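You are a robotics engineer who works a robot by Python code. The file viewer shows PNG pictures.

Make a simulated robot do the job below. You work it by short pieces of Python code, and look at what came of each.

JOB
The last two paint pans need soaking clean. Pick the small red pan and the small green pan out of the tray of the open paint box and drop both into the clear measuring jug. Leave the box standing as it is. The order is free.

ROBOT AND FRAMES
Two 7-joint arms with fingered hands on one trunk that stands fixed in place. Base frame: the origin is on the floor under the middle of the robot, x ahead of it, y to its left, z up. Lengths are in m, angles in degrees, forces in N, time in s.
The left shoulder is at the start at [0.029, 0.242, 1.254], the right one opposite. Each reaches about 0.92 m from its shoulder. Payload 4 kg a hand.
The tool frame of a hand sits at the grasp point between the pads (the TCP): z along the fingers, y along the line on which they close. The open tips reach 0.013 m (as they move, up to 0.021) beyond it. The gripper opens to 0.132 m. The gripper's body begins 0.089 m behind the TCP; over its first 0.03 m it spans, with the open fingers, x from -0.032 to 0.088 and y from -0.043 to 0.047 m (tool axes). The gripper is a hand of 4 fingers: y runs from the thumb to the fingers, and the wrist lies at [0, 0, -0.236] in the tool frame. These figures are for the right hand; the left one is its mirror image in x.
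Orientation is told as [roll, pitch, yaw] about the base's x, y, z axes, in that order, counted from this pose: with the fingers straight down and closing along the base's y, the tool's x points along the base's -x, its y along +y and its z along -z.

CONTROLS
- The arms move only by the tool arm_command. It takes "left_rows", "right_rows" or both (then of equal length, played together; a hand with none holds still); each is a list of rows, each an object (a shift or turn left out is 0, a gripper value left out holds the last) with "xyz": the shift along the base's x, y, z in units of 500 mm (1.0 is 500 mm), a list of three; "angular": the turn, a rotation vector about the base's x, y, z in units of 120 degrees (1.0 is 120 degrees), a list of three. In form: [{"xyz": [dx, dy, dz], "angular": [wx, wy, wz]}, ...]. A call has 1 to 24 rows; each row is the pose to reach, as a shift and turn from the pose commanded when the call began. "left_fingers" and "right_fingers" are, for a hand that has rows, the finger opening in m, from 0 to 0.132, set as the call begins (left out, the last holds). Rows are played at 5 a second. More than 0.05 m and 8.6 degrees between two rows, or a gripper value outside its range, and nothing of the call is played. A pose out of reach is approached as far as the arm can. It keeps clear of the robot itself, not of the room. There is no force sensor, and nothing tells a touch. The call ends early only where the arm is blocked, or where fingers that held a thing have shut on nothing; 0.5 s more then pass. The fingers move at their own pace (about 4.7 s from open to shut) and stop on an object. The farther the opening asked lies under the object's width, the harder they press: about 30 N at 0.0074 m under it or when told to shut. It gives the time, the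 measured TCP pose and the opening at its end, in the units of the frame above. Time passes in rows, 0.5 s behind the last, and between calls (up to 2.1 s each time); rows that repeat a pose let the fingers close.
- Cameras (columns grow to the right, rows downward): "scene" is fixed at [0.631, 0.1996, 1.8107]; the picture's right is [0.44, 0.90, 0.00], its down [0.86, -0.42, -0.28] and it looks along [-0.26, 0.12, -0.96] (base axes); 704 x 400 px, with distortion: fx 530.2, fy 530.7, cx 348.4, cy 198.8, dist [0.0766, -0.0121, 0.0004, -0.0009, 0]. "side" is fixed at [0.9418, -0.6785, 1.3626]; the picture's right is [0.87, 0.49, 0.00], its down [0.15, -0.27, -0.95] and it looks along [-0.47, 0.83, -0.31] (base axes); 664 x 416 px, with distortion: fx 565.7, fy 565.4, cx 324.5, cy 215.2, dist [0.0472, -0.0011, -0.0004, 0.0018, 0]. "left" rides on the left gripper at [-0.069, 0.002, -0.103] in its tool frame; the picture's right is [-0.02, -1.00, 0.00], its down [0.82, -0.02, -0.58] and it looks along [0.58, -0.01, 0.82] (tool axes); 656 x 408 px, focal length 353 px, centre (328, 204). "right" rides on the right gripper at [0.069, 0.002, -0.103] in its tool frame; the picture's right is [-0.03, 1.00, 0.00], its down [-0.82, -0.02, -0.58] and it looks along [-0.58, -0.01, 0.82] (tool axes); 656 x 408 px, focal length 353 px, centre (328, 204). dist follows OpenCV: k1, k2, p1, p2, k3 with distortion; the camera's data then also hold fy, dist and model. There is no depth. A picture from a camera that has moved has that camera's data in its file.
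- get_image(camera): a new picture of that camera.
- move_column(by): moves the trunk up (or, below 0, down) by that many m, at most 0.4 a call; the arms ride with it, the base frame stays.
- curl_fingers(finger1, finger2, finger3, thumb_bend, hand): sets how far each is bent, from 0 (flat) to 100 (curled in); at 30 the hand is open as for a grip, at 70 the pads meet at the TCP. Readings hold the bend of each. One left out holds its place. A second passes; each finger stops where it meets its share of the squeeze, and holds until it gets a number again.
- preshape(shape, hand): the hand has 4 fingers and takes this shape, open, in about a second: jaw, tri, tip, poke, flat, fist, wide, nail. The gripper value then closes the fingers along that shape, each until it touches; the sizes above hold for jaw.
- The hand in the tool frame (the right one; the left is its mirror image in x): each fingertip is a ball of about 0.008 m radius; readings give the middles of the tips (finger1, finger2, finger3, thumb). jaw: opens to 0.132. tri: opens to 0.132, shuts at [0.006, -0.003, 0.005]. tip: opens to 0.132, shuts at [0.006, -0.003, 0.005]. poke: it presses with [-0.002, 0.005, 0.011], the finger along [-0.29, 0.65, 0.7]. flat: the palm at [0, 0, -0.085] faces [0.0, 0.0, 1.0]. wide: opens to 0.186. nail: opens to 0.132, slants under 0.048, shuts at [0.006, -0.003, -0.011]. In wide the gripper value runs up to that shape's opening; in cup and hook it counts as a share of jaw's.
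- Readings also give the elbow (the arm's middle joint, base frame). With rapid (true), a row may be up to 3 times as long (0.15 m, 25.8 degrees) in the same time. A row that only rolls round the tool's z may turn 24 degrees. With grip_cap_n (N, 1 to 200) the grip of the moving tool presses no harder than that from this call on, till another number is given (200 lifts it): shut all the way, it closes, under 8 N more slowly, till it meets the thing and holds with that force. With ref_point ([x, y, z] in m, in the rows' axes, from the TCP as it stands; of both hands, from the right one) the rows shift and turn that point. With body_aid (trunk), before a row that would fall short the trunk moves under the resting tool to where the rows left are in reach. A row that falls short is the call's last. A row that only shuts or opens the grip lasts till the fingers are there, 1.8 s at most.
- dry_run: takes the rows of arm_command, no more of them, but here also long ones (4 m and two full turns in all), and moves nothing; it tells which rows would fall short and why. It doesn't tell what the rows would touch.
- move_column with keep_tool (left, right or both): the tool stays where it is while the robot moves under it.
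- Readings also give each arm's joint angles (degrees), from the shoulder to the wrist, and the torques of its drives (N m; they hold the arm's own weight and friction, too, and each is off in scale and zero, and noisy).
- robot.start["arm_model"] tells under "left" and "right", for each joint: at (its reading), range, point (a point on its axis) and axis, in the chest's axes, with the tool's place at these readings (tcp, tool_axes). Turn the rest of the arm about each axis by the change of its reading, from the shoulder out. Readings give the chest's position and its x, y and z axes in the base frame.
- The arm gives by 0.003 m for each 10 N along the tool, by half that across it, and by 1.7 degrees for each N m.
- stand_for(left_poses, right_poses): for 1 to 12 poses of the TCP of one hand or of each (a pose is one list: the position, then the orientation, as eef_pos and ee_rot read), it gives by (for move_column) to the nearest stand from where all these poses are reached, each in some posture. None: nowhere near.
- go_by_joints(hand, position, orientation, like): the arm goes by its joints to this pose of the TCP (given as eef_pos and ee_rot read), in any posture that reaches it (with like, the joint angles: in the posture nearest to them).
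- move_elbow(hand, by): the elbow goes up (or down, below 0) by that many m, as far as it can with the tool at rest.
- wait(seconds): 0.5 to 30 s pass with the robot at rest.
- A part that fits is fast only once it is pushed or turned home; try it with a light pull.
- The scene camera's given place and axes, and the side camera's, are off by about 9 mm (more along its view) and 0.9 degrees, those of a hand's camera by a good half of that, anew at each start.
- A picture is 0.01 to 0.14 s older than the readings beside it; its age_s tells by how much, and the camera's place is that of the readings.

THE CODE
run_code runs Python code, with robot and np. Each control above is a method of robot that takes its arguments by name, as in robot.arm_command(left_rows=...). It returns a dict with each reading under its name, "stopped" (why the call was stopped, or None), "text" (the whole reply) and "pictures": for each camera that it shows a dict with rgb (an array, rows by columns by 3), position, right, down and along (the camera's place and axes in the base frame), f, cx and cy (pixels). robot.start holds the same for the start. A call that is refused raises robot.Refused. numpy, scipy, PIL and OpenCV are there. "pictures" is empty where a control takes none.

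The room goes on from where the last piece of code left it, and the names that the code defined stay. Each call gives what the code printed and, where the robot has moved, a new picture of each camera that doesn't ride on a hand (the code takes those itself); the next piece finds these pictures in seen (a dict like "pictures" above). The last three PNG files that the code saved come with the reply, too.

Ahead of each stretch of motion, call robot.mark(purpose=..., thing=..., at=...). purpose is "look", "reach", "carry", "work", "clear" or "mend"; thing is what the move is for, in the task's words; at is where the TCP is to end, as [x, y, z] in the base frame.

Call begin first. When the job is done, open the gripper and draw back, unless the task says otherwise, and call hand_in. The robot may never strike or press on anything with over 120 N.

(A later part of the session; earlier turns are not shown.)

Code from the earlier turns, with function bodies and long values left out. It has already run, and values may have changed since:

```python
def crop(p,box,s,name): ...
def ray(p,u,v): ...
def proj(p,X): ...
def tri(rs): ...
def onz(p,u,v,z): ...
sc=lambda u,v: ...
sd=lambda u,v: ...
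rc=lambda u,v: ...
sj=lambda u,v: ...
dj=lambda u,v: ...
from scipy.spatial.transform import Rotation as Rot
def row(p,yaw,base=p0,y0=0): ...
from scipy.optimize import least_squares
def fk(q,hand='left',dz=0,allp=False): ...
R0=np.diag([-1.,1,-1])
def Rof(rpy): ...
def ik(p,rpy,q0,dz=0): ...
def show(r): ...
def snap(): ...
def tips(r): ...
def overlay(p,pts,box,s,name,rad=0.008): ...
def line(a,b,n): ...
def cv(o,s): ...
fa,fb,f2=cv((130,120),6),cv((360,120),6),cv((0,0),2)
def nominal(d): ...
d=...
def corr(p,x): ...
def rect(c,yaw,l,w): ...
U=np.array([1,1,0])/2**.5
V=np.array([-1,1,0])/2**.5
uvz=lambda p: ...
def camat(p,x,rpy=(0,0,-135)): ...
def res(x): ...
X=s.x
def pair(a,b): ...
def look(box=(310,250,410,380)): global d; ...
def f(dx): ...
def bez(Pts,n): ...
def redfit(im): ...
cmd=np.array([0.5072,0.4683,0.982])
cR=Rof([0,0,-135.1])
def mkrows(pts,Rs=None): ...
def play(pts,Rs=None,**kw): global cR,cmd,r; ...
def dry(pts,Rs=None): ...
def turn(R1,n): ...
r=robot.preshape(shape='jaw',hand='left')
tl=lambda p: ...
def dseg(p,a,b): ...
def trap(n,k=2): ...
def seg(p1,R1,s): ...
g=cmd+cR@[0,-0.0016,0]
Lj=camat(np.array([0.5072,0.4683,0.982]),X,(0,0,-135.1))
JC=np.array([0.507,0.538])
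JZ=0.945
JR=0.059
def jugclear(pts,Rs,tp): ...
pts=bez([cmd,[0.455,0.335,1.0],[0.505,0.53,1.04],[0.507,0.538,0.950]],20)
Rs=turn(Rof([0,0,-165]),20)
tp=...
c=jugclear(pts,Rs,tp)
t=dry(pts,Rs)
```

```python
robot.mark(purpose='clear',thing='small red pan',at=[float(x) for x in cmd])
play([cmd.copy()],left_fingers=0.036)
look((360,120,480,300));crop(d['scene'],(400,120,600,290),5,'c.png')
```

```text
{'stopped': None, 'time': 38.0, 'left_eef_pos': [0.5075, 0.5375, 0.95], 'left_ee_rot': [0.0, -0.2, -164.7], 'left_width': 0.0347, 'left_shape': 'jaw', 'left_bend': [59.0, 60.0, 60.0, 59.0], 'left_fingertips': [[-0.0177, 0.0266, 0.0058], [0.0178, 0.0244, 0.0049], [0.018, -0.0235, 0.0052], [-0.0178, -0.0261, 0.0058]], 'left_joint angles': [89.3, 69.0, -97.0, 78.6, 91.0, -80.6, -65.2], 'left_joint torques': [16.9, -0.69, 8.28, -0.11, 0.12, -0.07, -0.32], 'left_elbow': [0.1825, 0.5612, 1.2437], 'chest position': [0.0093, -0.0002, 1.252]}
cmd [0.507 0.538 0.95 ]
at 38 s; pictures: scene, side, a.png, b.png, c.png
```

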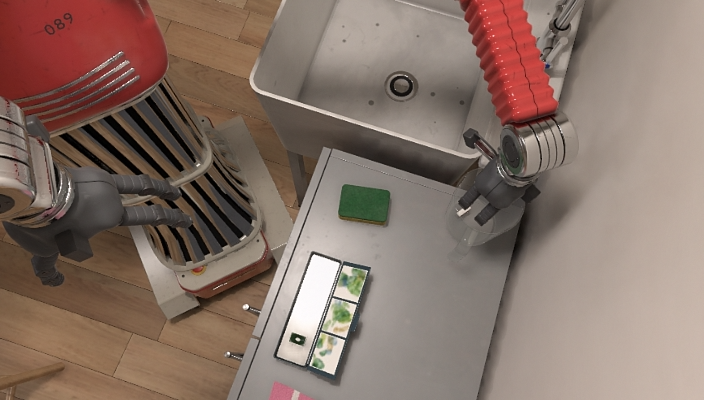

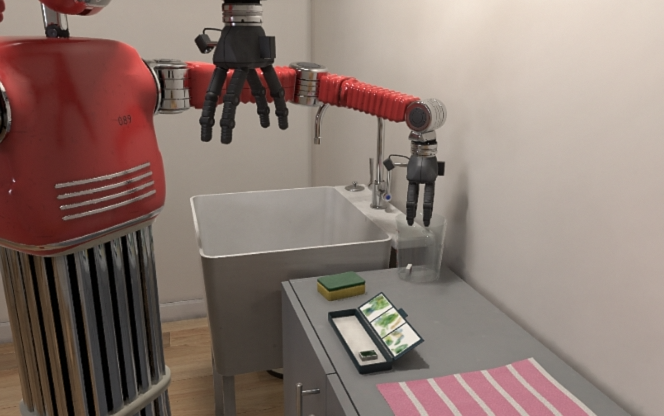

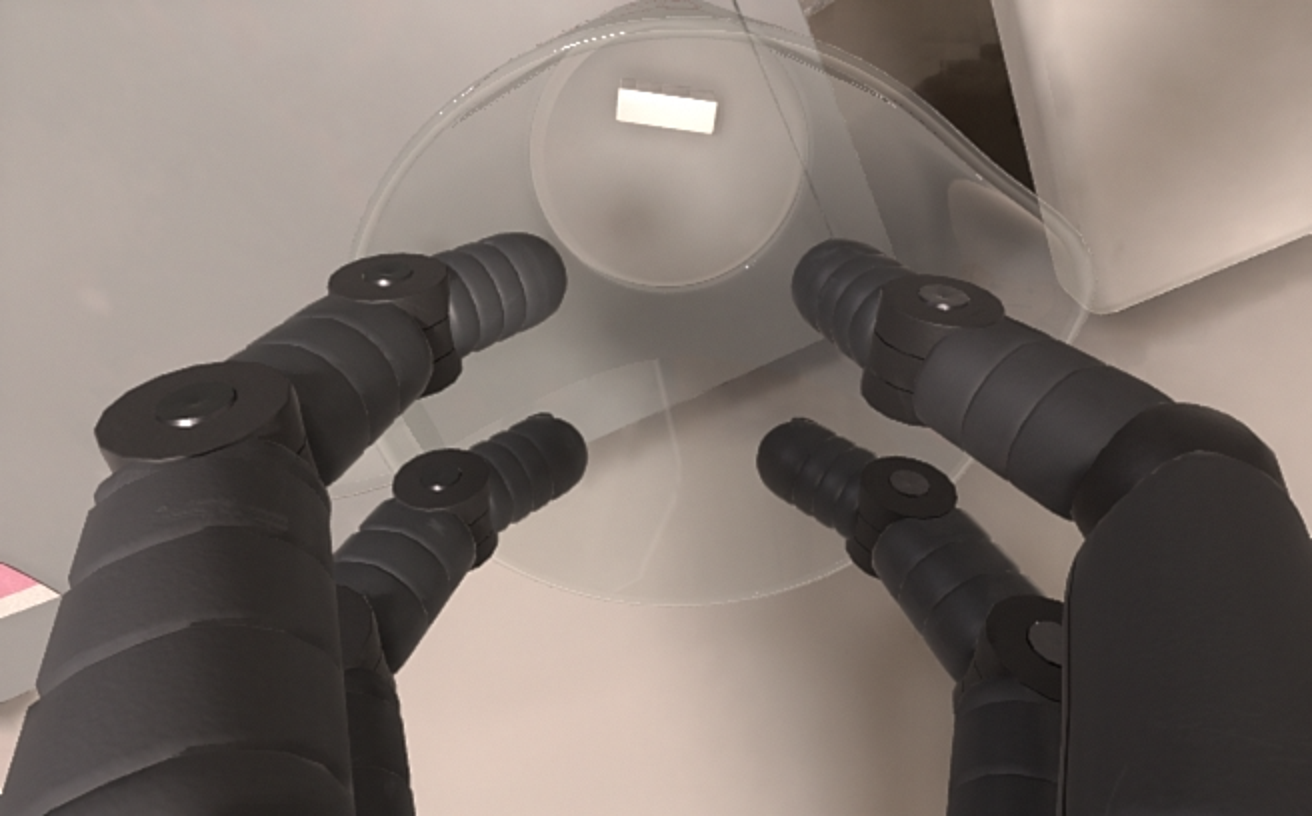

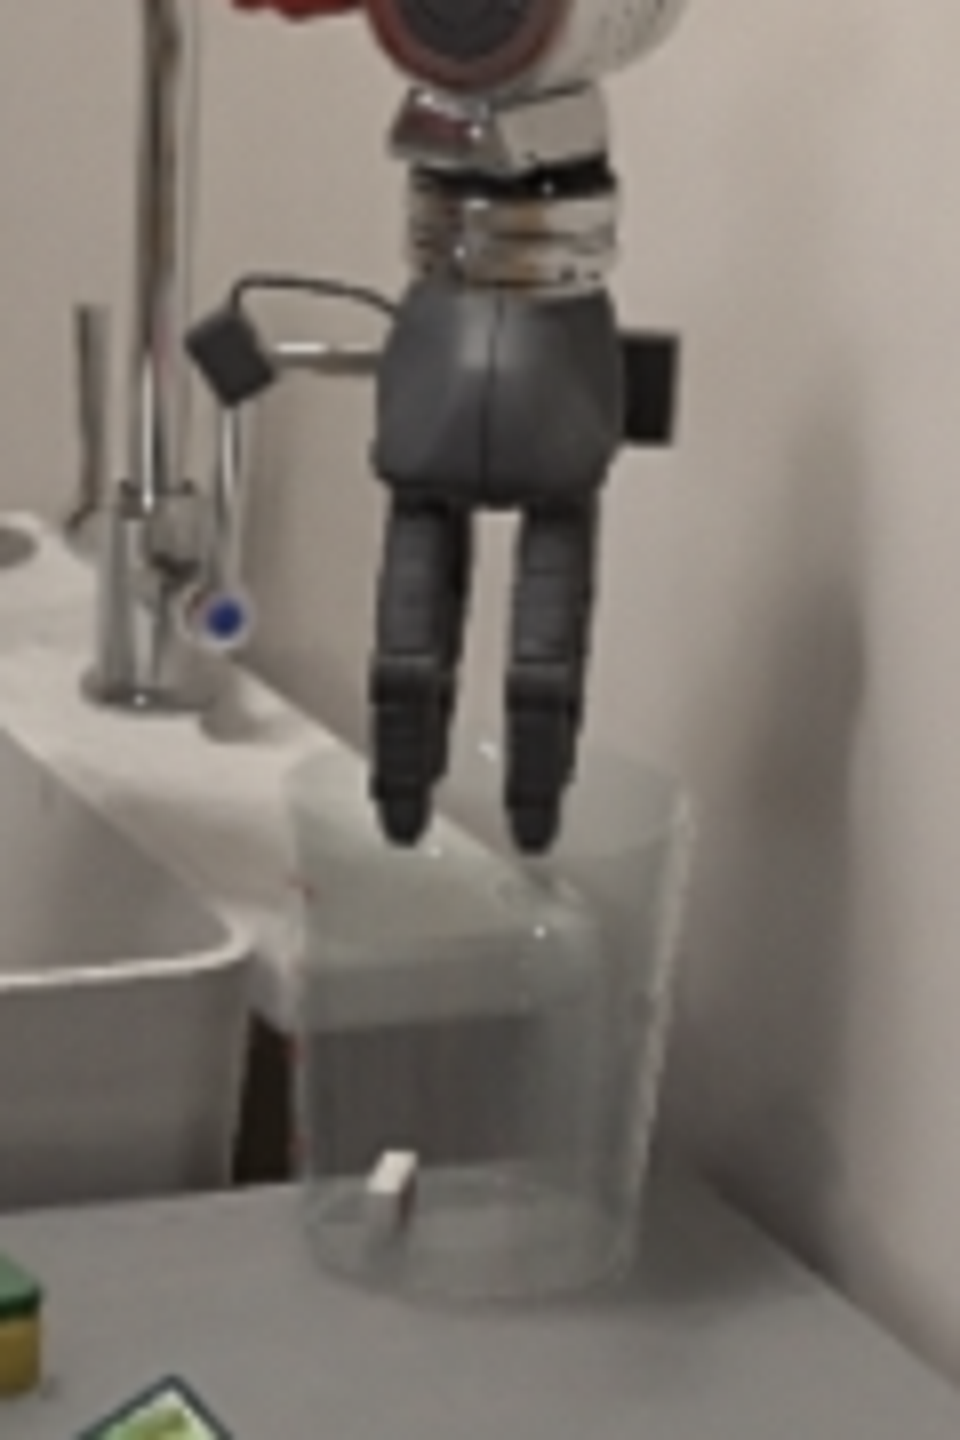

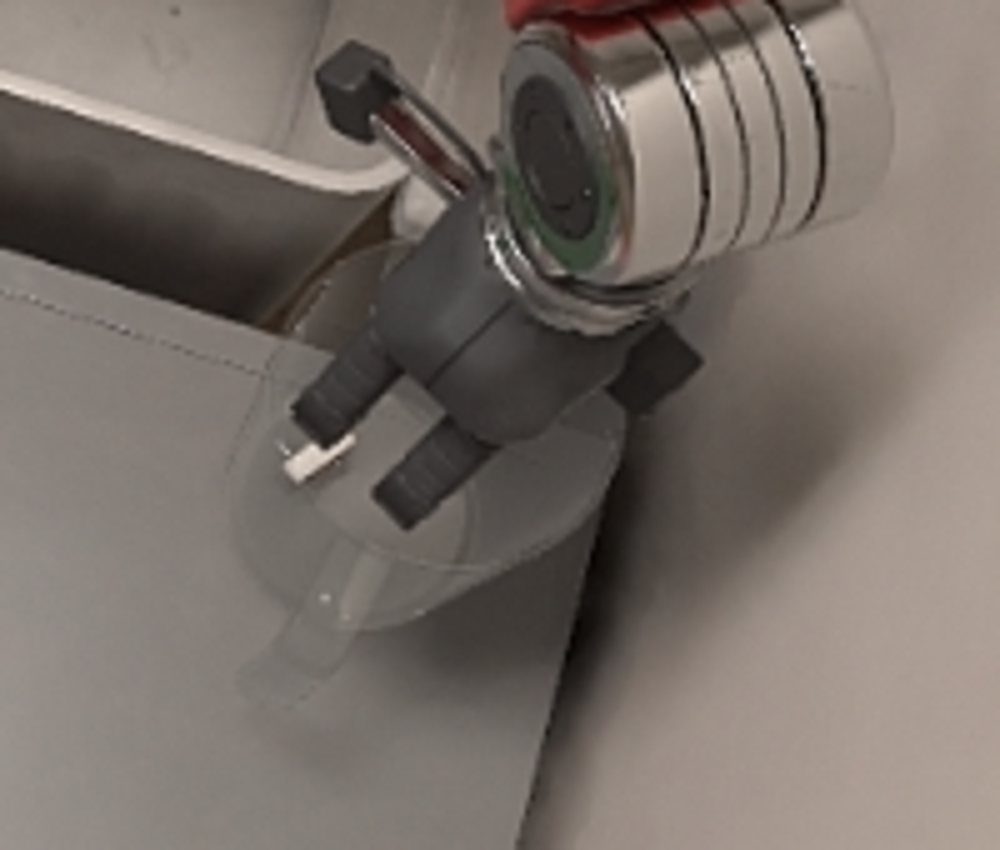

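```python
greenT=np.array([0.5643,0.1421,0.813])
TH=48
Rt=Rot.from_rotvec(-V*np.radians(TH)).as_matrix()@Rof([0,0,-135]);print(Rt)
def rpy(R): return Rot.from_matrix(R@R0.T).as_euler('xyz',degrees=True)
BALL=np.array([-0.018,0,0.005])
gp=greenT+V*0.0008;gp[2]=0.8115
tcpG=gp-Rt@BALL;print(tcpG,rpy(Rt))
hov=tcpG+[0,0,0.03]
pts=bez([cmd,[0.505,0.53,1.06],[0.54,0.22,0.98],hov],24);Rs=turn(Rt,24)
# tilt only once clear of the jug
v=Rot.from_matrix(Rt@cR.T).as_rotvec();s=np.r_[np.zeros(6),trap(16,4),1,1];Rs=[Rot.from_rotvec(v*t).as_matrix()@cR for t in s]
tp=[[x,s_*y,z] for x in (-.018,.018) for s_ in (-1,1) for y,z in [(0.026,0.005),(0.040,-0.013),(0.047,-0.047)]]+[[-.08,0,-0.1]]
print(jugclear(pts,Rs,tp))
RH=np.array([[0.398+x,0.032+y,z] for x in (-.018,.018) for y in(-.074,.074) for z in (1.216,1.26)]+[[0.32,0.033,1.32]])
def armcheck(pts,Rs):
    q=np.array(r['left_joint angles'],float)
    for p,R in zip(pts,Rs):
        q,e=ik(p,rpy(R),q);a,b,J=fk(q,allp=True)
        print(p,q.round(0),round(e,2),'wr',J[5],'right hand',round(min(min(dseg(h,J[3],J[5]),dseg(h,J[5],a)) for h in RH),3))
armcheck(pts[1::2]+[tcpG],Rs[1::2]+[Rt])
print(dry(pts,Rs))
print('knuckle .038',pair(f2((383,281)),f2((428,484))))
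```

```text
[[ 0.4731  0.7071  0.5255]
 [ 0.4731 -0.7071  0.5255]
 [ 0.7431  0.     -0.6691]]
[0.5696 0.1486 0.8282] [   0.   48. -135.]
[0.025 0.028 0.029 0.034 0.041 0.05  0.052 0.054 0.062 0.078 0.098 0.118
 0.14  0.163 0.186 0.209 0.231 0.25  0.267 0.281 0.291 0.297 0.301 0.302]
[0.5069 0.5366 0.959 ] [ 90.  69. -97.  79.  91. -81. -65.] 0.0 wr [0.507  0.5366 1.1953] right hand 0.437
[0.5077 0.5242 0.9805] [ 92.  69. -96.  81.  91. -84. -63.] 0.0 wr [0.5077 0.5242 1.2169] right hand 0.426
[0.511  0.4908 0.9976] [ 94.  68. -95.  85.  91. -86. -58.] 0.0 wr [0.5111 0.4908 1.234 ] right hand 0.396
[0.5164 0.4437 1.0021] [ 94.  66. -95.  92.  88. -85. -47.] 0.0 wr [0.5066 0.4378 1.2382] right hand 0.345
[0.5233 0.3904 0.9961] [ 93.  63. -96. 101.  81. -82. -31.] 0.0 wr [0.4911 0.3697 1.2293] right hand 0.274
[0.531  0.3353 0.9821] [ 92.  58. -97. 108.  71. -82. -13.] 0.0 wr [0.4751 0.2962 1.2084] right hand 0.199
[0.5393 0.2823 0.9618] [ 89.  49. -99. 110.  60. -85.   4.] 0.0 wr [0.4621 0.2237 1.1774] right hand 0.132
[0.5478 0.2348 0.9373] [  85.   40. -101.  109.   51.  -90.   18.] 0.0 wr [0.4522 0.1561 1.1386] right hand 0.099
[0.5558 0.1961 0.9106] [ 78.  31. -99. 104.  40. -97.  26.] 0.0 wr [0.4452 0.097  1.0945] right hand 0.116
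[0.5628 0.1687 0.8851] [  75.   23. -101.   97.   34. -100.   33.] 0.0 wr [0.4421 0.0519 1.0514] right hand 0.14
[0.5678 0.1533 0.8658] [  73.   18. -103.   91.   31. -101.   36.] 0.0 wr [0.4436 0.0291 1.0239] right hand 0.154
[0.5696 0.1486 0.8582] [  72.   17. -103.   90.   31. -100.   36.] 0.0 wr [0.4455 0.0243 1.0164] right hand 0.158
[0.5696 0.1486 0.8282] [  69.   16. -104.   86.   29.  -97.   37.] 0.0 wr [0.4455 0.0243 0.9864] right hand 0.177
every row is in reach
left fingertips at the last pose, as now bent (base frame): [[0.583, 0.125, 0.84], [0.599, 0.143, 0.867], [0.564, 0.178, 0.867], [0.546, 0.162, 0.84]]
knuckle .038 (array([-0.0088,  0.0407, -0.0142]), [0.0001, 0.0001])
at 38 s; pictures: scene, side
```

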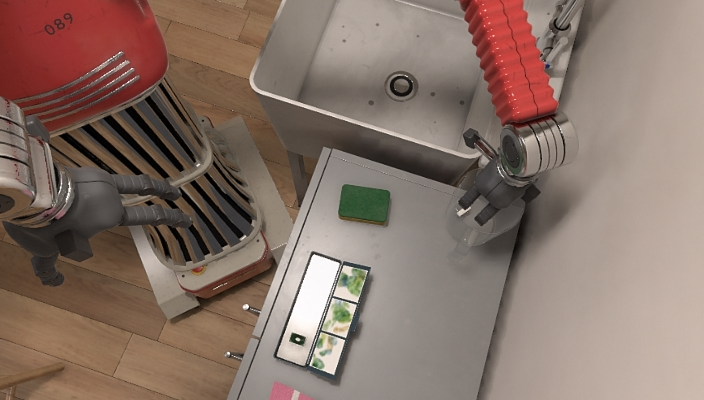

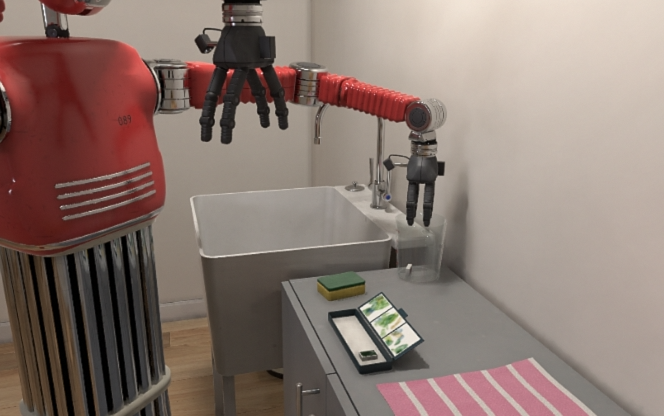

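```python
pts=bez([cmd,[0.505,0.53,1.06],[0.55,0.25,0.905],hov],24)
s=np.r_[np.zeros(9),trap(15,3)];Rs=[Rot.from_rotvec(v*t).as_matrix()@cR for t in s]
c=jugclear(pts,Rs,tp);print(c)
lidA,lidB=np.array([0.5135,0.3165,0.852]),np.array([0.656,0.174,0.852])
def lidclear(pts,Rs): return np.round([min(dseg(w,lidA,lidB) for w in p+np.array(tp)@R.T) for p,R in zip(pts,Rs)],3)
lc=lidclear(pts,Rs);print(lc)
def armmin(pts,Rs):
    q=np.array(r['left_joint angles'],float);o=[]
    for p,R in zip(pts,Rs):
        q,e=ik(p,rpy(R),q);a,b,J=fk(q,allp=True);o.append(min(min(dseg(h,J[3],J[5]),dseg(h,J[5],a)) for h in RH))
    return np.round(o,3)
am=armmin(pts,Rs);print(am)
t=dry(pts,Rs);print(t)
if 'would fall short' not in t and c.min()>0.022 and lc.min()>0.035 and am.min()>0.115:
    robot.mark(purpose='reach',thing='small green pan',at=[float(x) for x in tcpG])
    play(pts,Rs,left_fingers=0.025)
    look((280,260,430,390));crop(d['scene'],(220,270,380,400),7,'c.png')
```

```text
[0.025 0.028 0.029 0.032 0.036 0.042 0.038 0.034 0.042 0.057 0.074 0.096
 0.119 0.144 0.168 0.192 0.214 0.234 0.253 0.269 0.282 0.293 0.3   0.302]
[0.211 0.214 0.217 0.216 0.208 0.196 0.179 0.161 0.142 0.123 0.105 0.091
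 0.079 0.068 0.058 0.053 0.051 0.047 0.047 0.051 0.055 0.06  0.064 0.065]
[0.438 0.437 0.434 0.426 0.413 0.396 0.376 0.355 0.333 0.308 0.278 0.245
 0.213 0.184 0.16  0.143 0.134 0.133 0.134 0.137 0.141 0.145 0.147 0.149]
every row is in reach
left fingertips at the last pose, as now bent (base frame): [[0.583, 0.125, 0.84], [0.599, 0.143, 0.867], [0.564, 0.178, 0.867], [0.546, 0.162, 0.84]]
{'stopped': None, 'time': 43.3, 'left_eef_pos': [0.5689, 0.1515, 0.8576], 'left_ee_rot': [0.2, 47.9, -134.7], 'left_width': 0.0256, 'left_shape': 'jaw', 'left_bend': [63.0, 62.0, 63.0, 62.0], 'left_fingertips': [[-0.0184, 0.0197, 0.0046], [0.0179, 0.02, 0.0052], [0.0174, -0.0191, 0.0057], [-0.018, -0.0208, 0.0055]], 'left_joint angles': [76.9, 16.6, -109.2, 90.5, 36.1, -97.4, 40.2], 'left_joint torques': [21.85, -2.65, 6.99, 1.14, -0.78, -0.81, -0.31], 'left_elbow': [0.3612, 0.3141, 1.1546], 'chest position': [0.0094, -0.0004, 1.2524]}
cmd [0.5696 0.1486 0.8582]
at 43 s; pictures: scene, side, a.png, b.png, c.png
```

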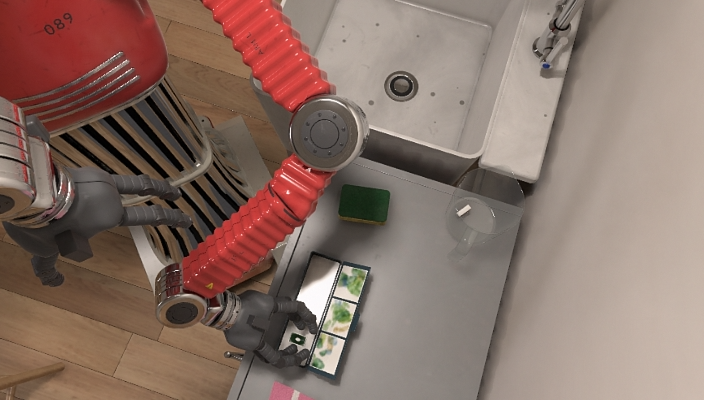

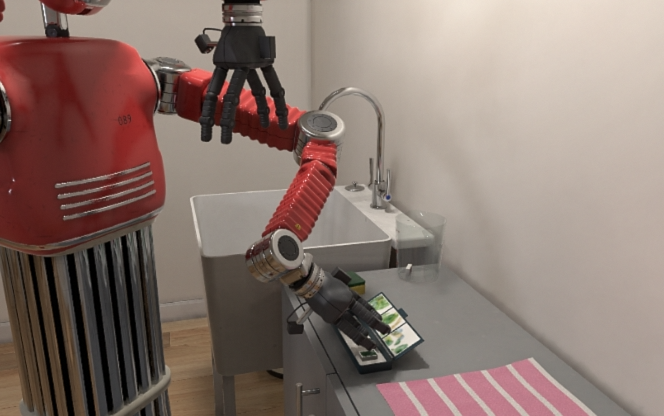

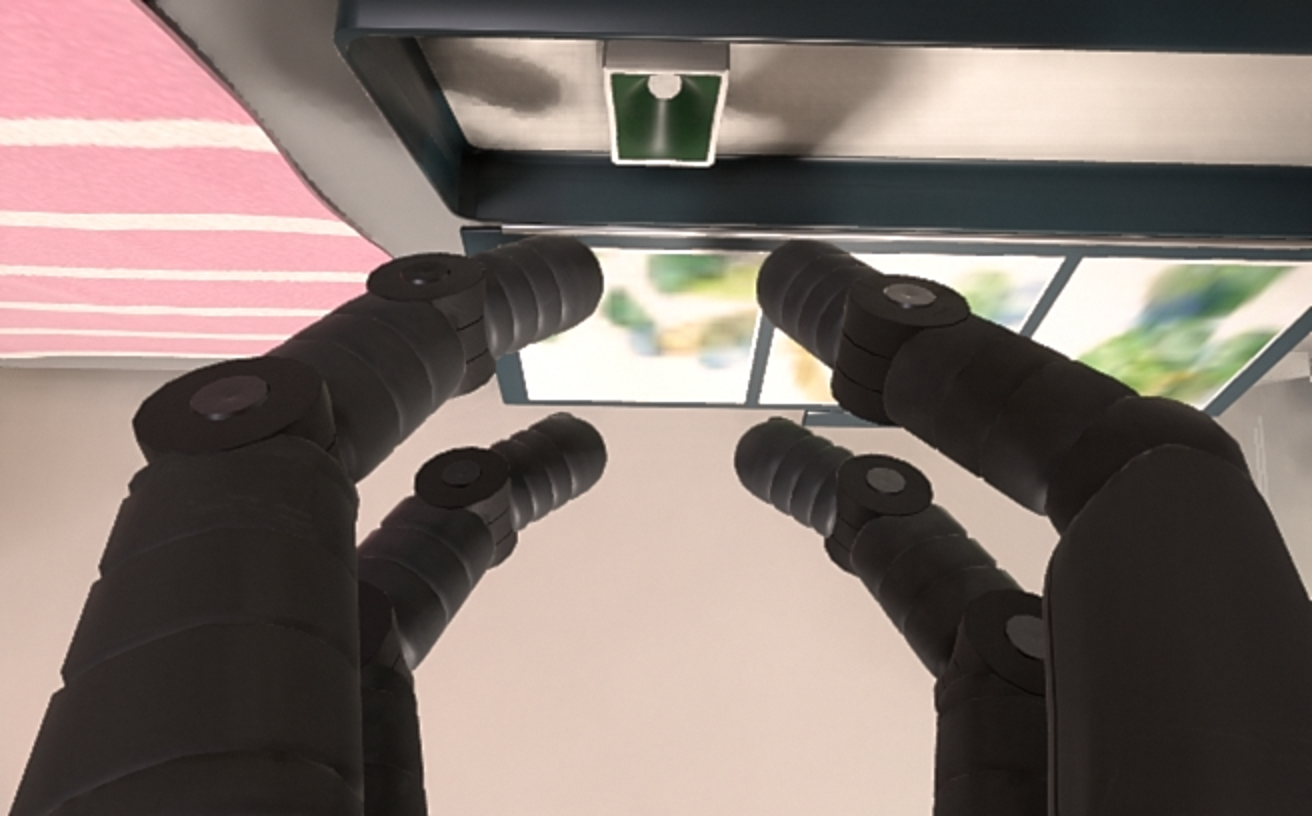

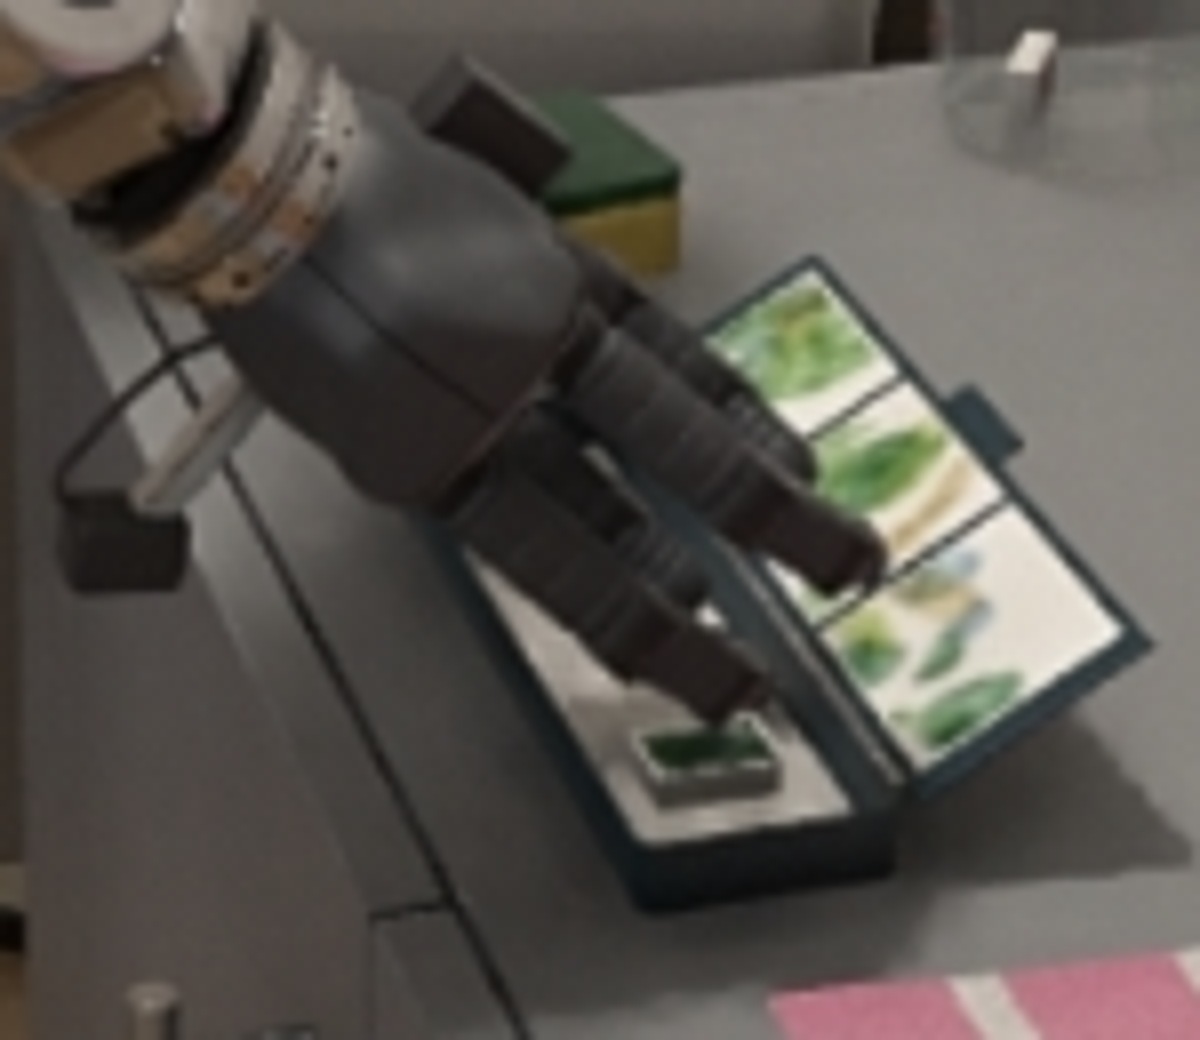

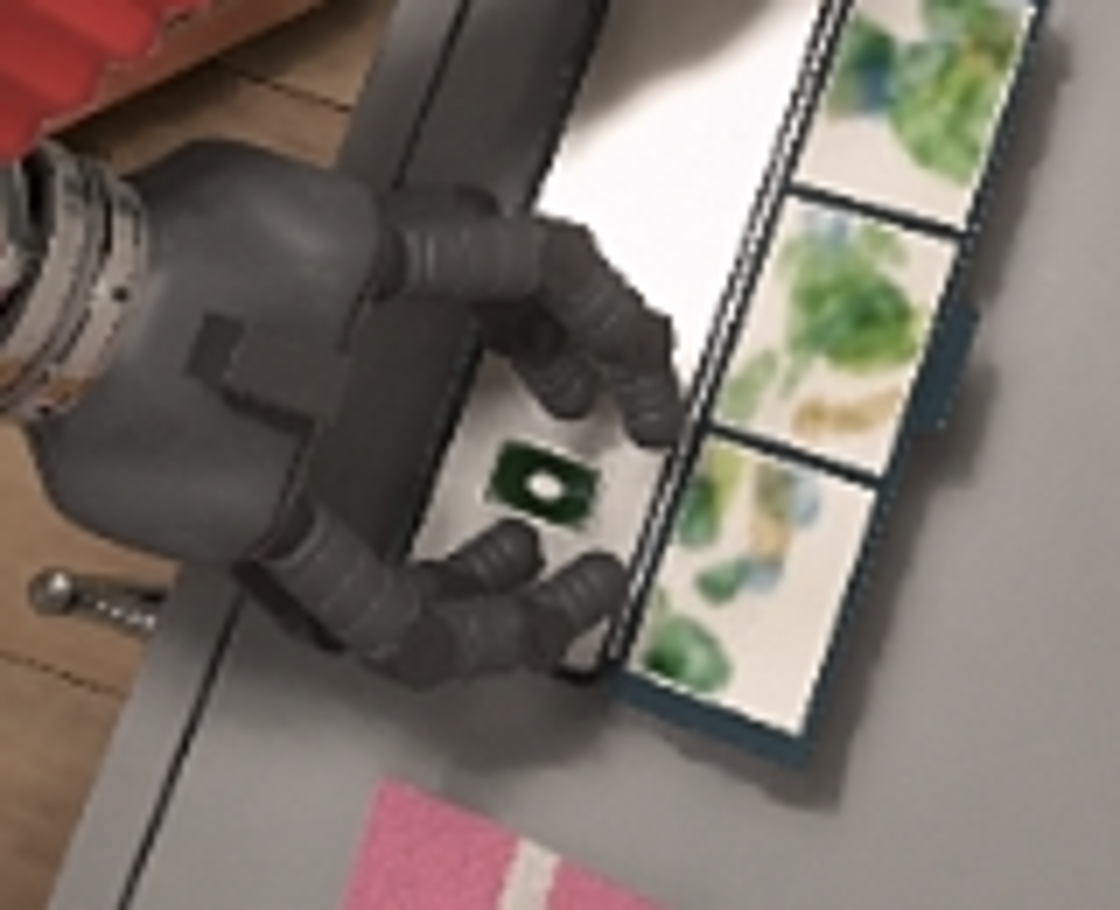

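```python
L=camat(cmd,X,rpy(cR))
o=[f2(u) for u in [(603.5,67.5),(729,70),(713,166),(612,164.5)]]
s=least_squares(lambda dx:(proj(L,rect(greenT+dx,X[15],X[8],X[9]))-o).ravel(),np.zeros(3),x_scale=1e-3)
gobs=greenT+s.x;ball=cmd+cR@BALL
print(s.x,s.fun.round(1),'pan from pinch U,V,z',(gobs-ball)@U,(gobs-ball)@V,(gobs-ball)[2])
for z in (0.818,0.82): print('end rim',[((onz(L,*f2(u),z+s.x[2])-gobs)@V).round(4) for u in [(400,125),(393,125)]],'front rim',((onz(L,*f2((660,41)),z+s.x[2])-gobs)@U).round(4))
print('knuckle',pair(f2((426,277)),f2((462,478))))
```

```text
[ 0.0002 -0.0029  0.0008] [-0.  -0.2  0.9  0.5 -1.   0.1 -0.1 -0.5] pan from pinch U,V,z -0.001944759326676275 -0.002978366308531133 -0.0276820461721774
end rim [np.float64(-0.0415), np.float64(-0.0426)] front rim -0.0283
end rim [np.float64(-0.0401), np.float64(-0.0412)] front rim -0.0312
knuckle (array([-0.0087,  0.0355, -0.0123]), [0.0001, 0.0001])
at 43 s; pictures: none, as the robot has not moved
```

```python
rr=robot.get_image(camera='left');p=rr['pictures']['left'];print(rr['text'][:300],p['position'],d['left']['position'])
crop(p,(150,0,500,220),4,'a.png')
print(np.abs(p['rgb'].astype(int)-d['left']['rgb']).mean())
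```

```text
taken [0.4819 0.0629 0.8776] [0.4819 0.0629 0.8776]
4.4027939681970345
at 43 s; pictures: a.png
```

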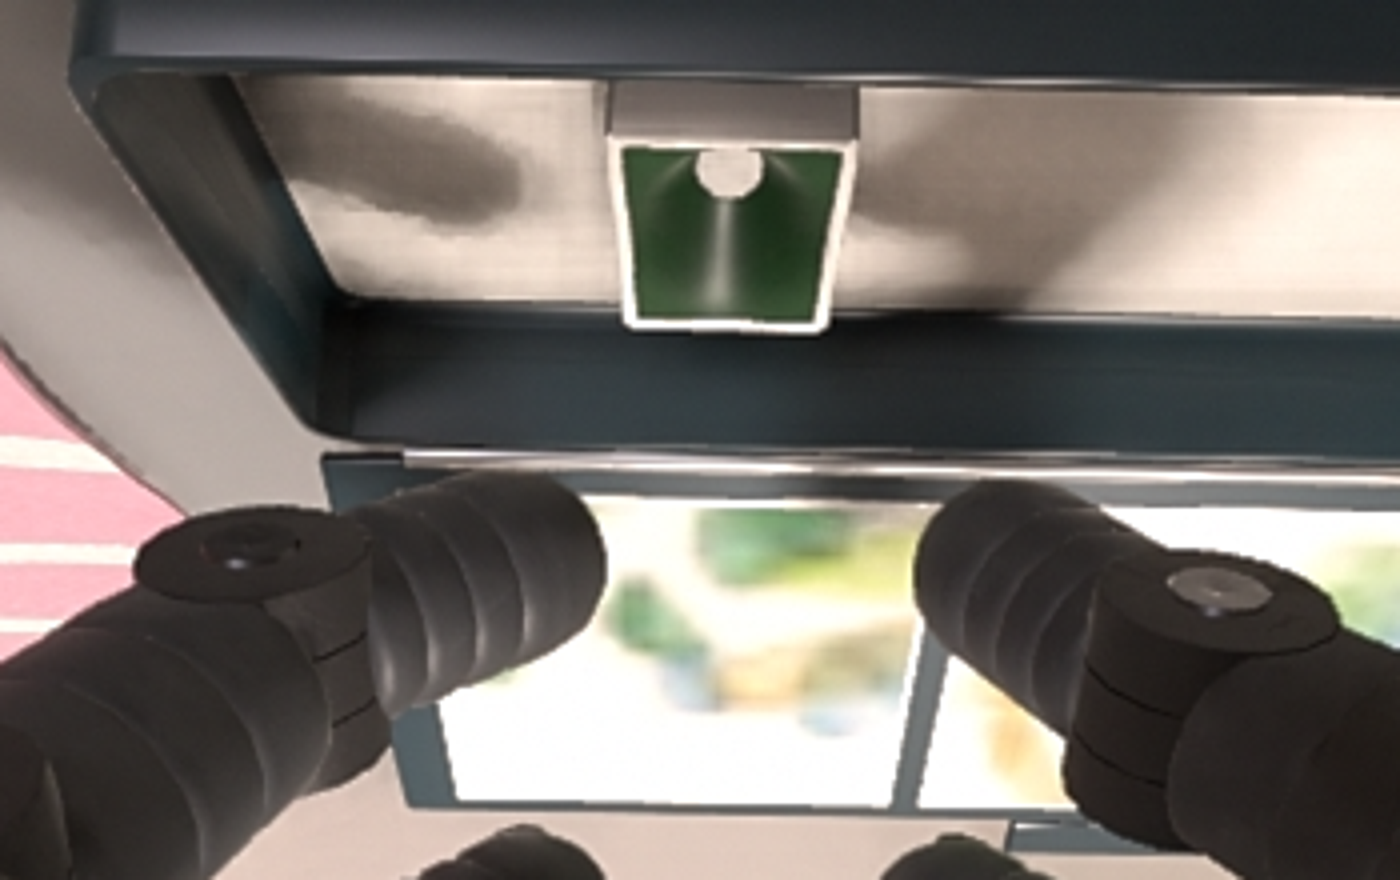

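```python
play(line(cmd,cmd+V*0.0003-U*0.001+[0,0,-0.018],4))
look((280,260,430,390));crop(d['left'],(150,0,500,220),4,'a.png');crop(d['scene'],(220,270,380,400),7,'c.png')
```

```text
{'stopped': None, 'time': 44.6, 'left_eef_pos': [0.5695, 0.1472, 0.8406], 'left_ee_rot': [0.3, 47.8, -135.0], 'left_width': 0.0256, 'left_shape': 'jaw', 'left_bend': [63.0, 62.0, 63.0, 62.0], 'left_fingertips': [[-0.0184, 0.0197, 0.0046], [0.0179, 0.02, 0.0052], [0.0174, -0.0191, 0.0057], [-0.018, -0.0208, 0.0055]], 'left_joint angles': [75.0, 15.3, -109.8, 87.9, 34.8, -96.0, 40.5], 'left_joint torques': [22.12, -1.7, 6.98, 1.55, -0.78, -0.62, -0.3], 'left_elbow': [0.3607, 0.3093, 1.1421], 'chest position': [0.0094, -0.0003, 1.2524]}
cmd [0.5687 0.1481 0.8402]
at 45 s; pictures: scene, side, b.png, a.png, c.png
```

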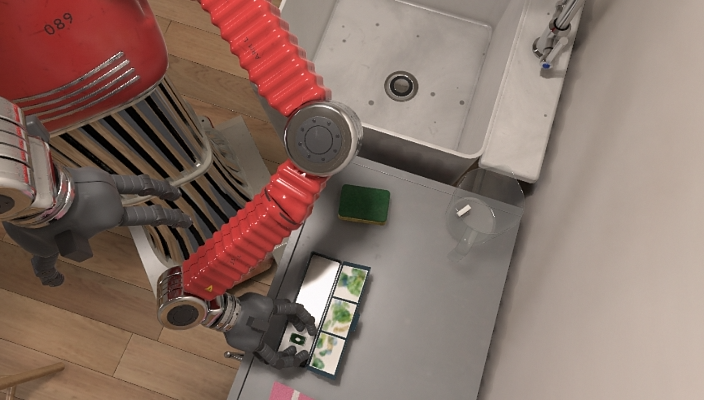

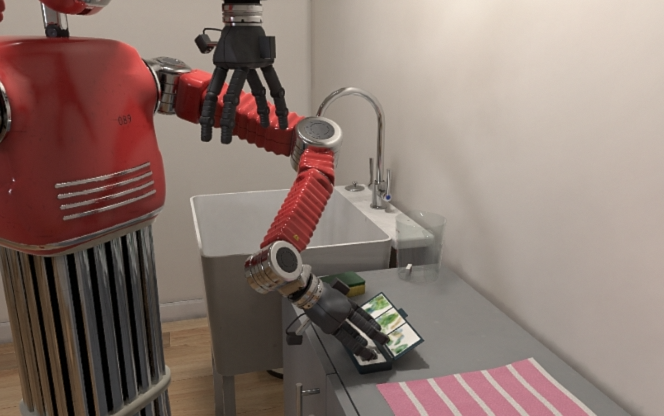

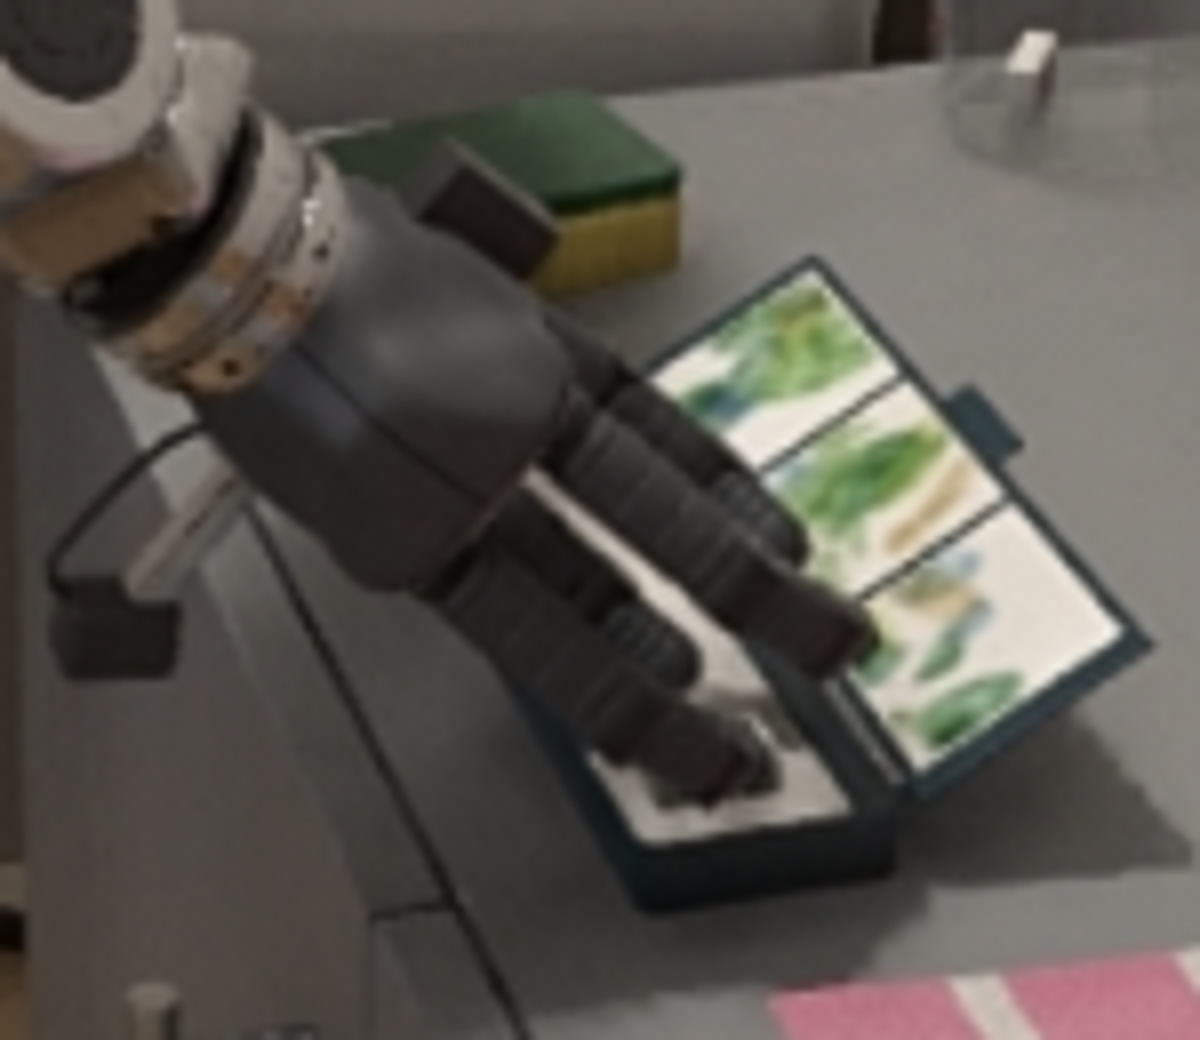

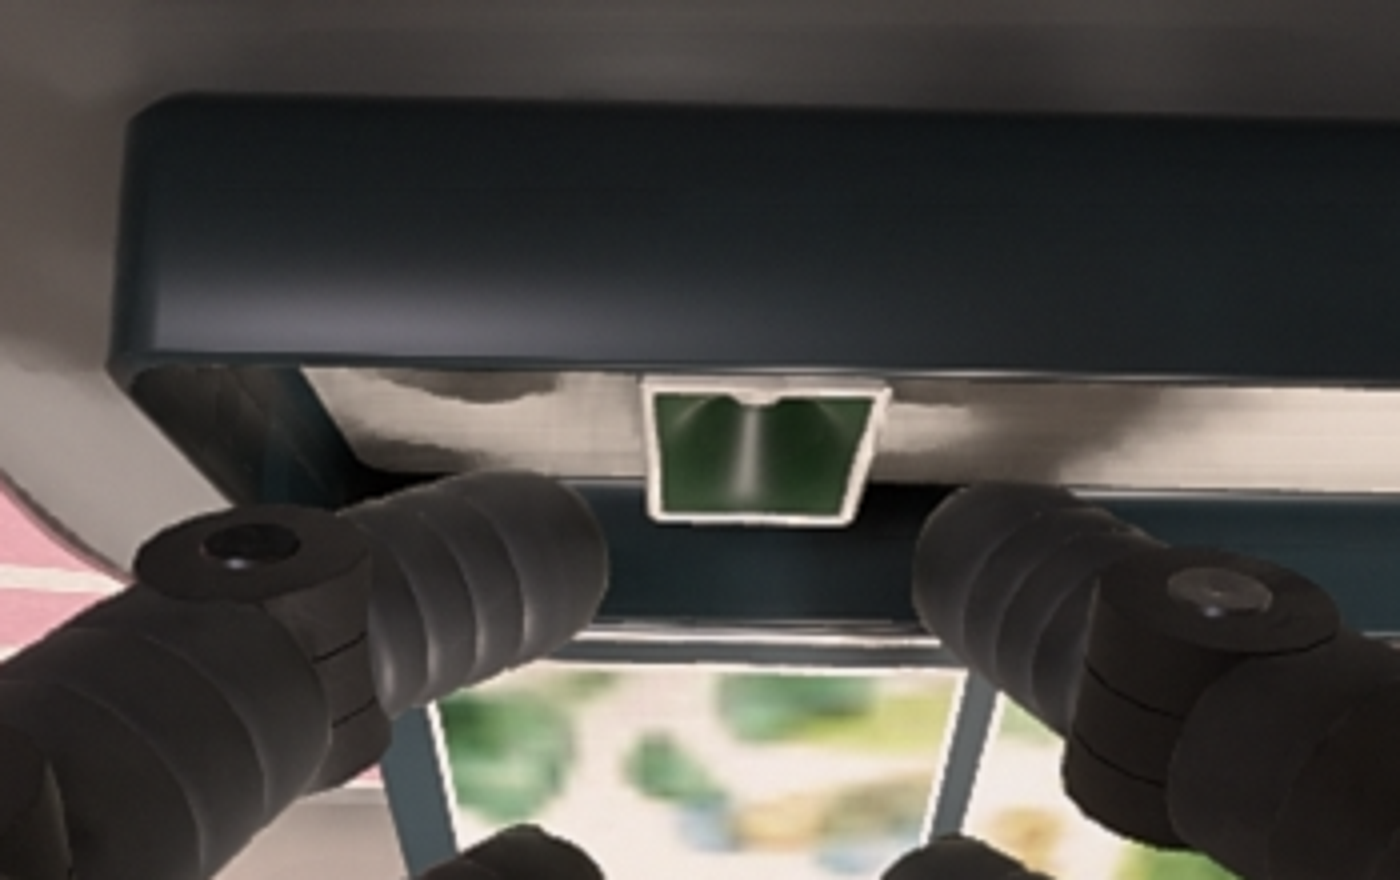

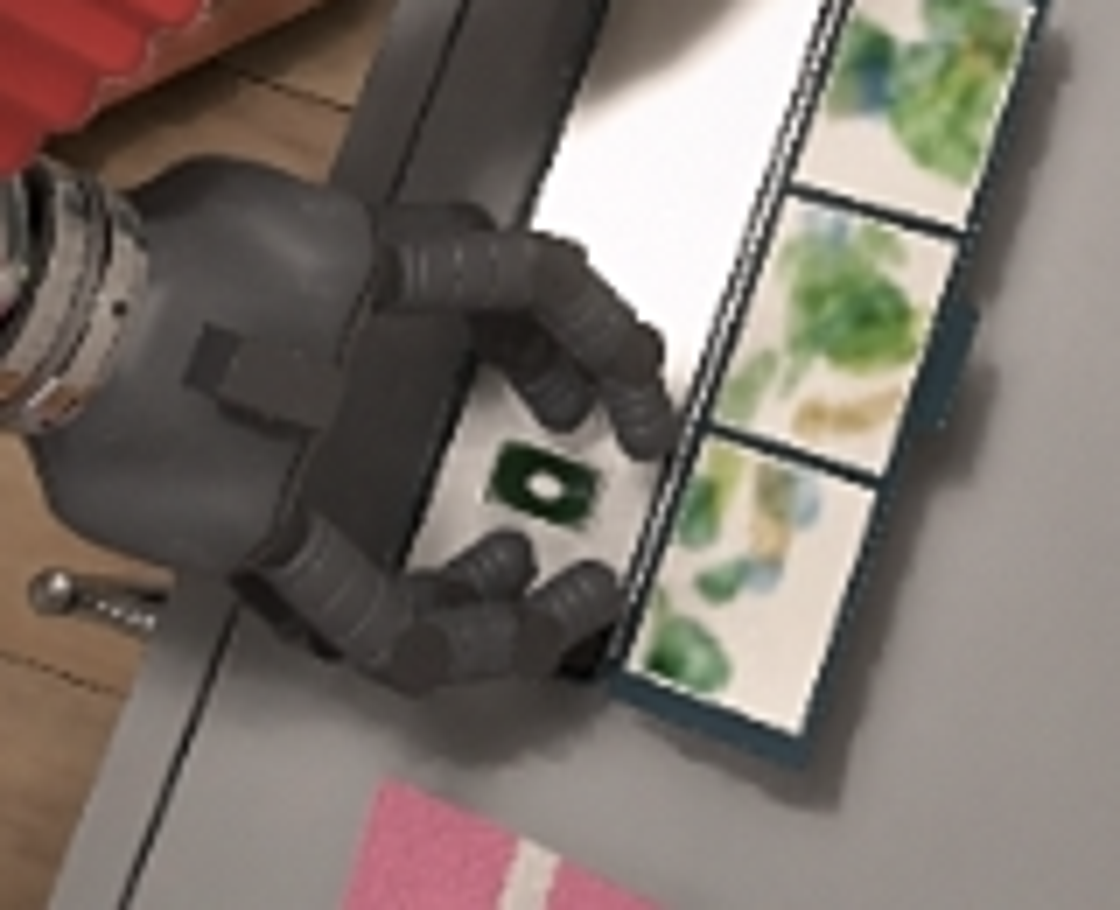

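```python
f4=cv((150,0),4)
def gfit(px):
    L=camat(cmd,X,rpy(cR));o=[f4(u) for u in px]
    s=least_squares(lambda dx:(proj(L,rect(greenT+dx,X[15],X[8],X[9]))-o).ravel(),np.zeros(3),x_scale=1e-3)
    gobs=greenT+s.x;ball=cmd+cR@BALL
    print(s.x,s.fun.round(1),'pan from pinch U,V,z',(gobs-ball)@U,(gobs-ball)@V,(gobs-ball)[2]);return L,gobs
L,gobs=gfit([(640,385),(892,391),(849,527),(650,523)])
for h in (0.005,0.006,0.007): print(h,'end rim',((onz(L,*f4((190,447)),gobs[2]+h)-gobs)@V).round(4),'front rim in',((onz(L,*f4((760,377)),gobs[2]+h)-gobs)@U).round(4))
```

```text
[-0.0008  0.0004  0.0008] [ 0.   0.1  0.5  0.2 -0.5 -0.1 -0.2 -0.3] pan from pinch U,V,z 0.0007648698548205314 -0.00025259485606681425 -0.009728959529647474
0.005 end rim -0.0422 front rim in -0.0276
0.006 end rim -0.0413 front rim in -0.0297
0.007 end rim -0.0403 front rim in -0.0319
at 45 s; pictures: none, as the robot has not moved
```

```python
b=cmd+V*0.0017+U*0.0007
play([b+[0,0,-0.003],b+[0,0,-0.007],b+[0,0,-0.0105],b+[0,0,-0.012]])
look((280,260,430,390));crop(d['left'],(150,0,500,220),4,'a.png');crop(d['scene'],(220,270,380,400),7,'c.png')
```

```text
{'stopped': None, 'time': 45.9, 'left_eef_pos': [0.5698, 0.1511, 0.8303], 'left_ee_rot': [0.5, 48.0, -134.6], 'left_width': 0.026, 'left_shape': 'jaw', 'left_bend': [63.0, 62.0, 63.0, 62.0], 'left_fingertips': [[-0.0182, 0.0189, 0.005], [0.0179, 0.02, 0.0052], [0.0174, -0.0191, 0.0057], [-0.018, -0.0208, 0.0055]], 'left_joint angles': [75.0, 15.1, -111.2, 87.1, 34.8, -94.8, 41.6], 'left_joint torques': [16.74, -2.99, 5.38, 1.58, 0.89, 1.15, -0.36], 'left_elbow': [0.3609, 0.307, 1.1381], 'chest position': [0.0094, -0.0007, 1.2519]}
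cmd [0.568  0.1498 0.8282]
at 46 s; pictures: scene, side, b.png, a.png, c.png
```

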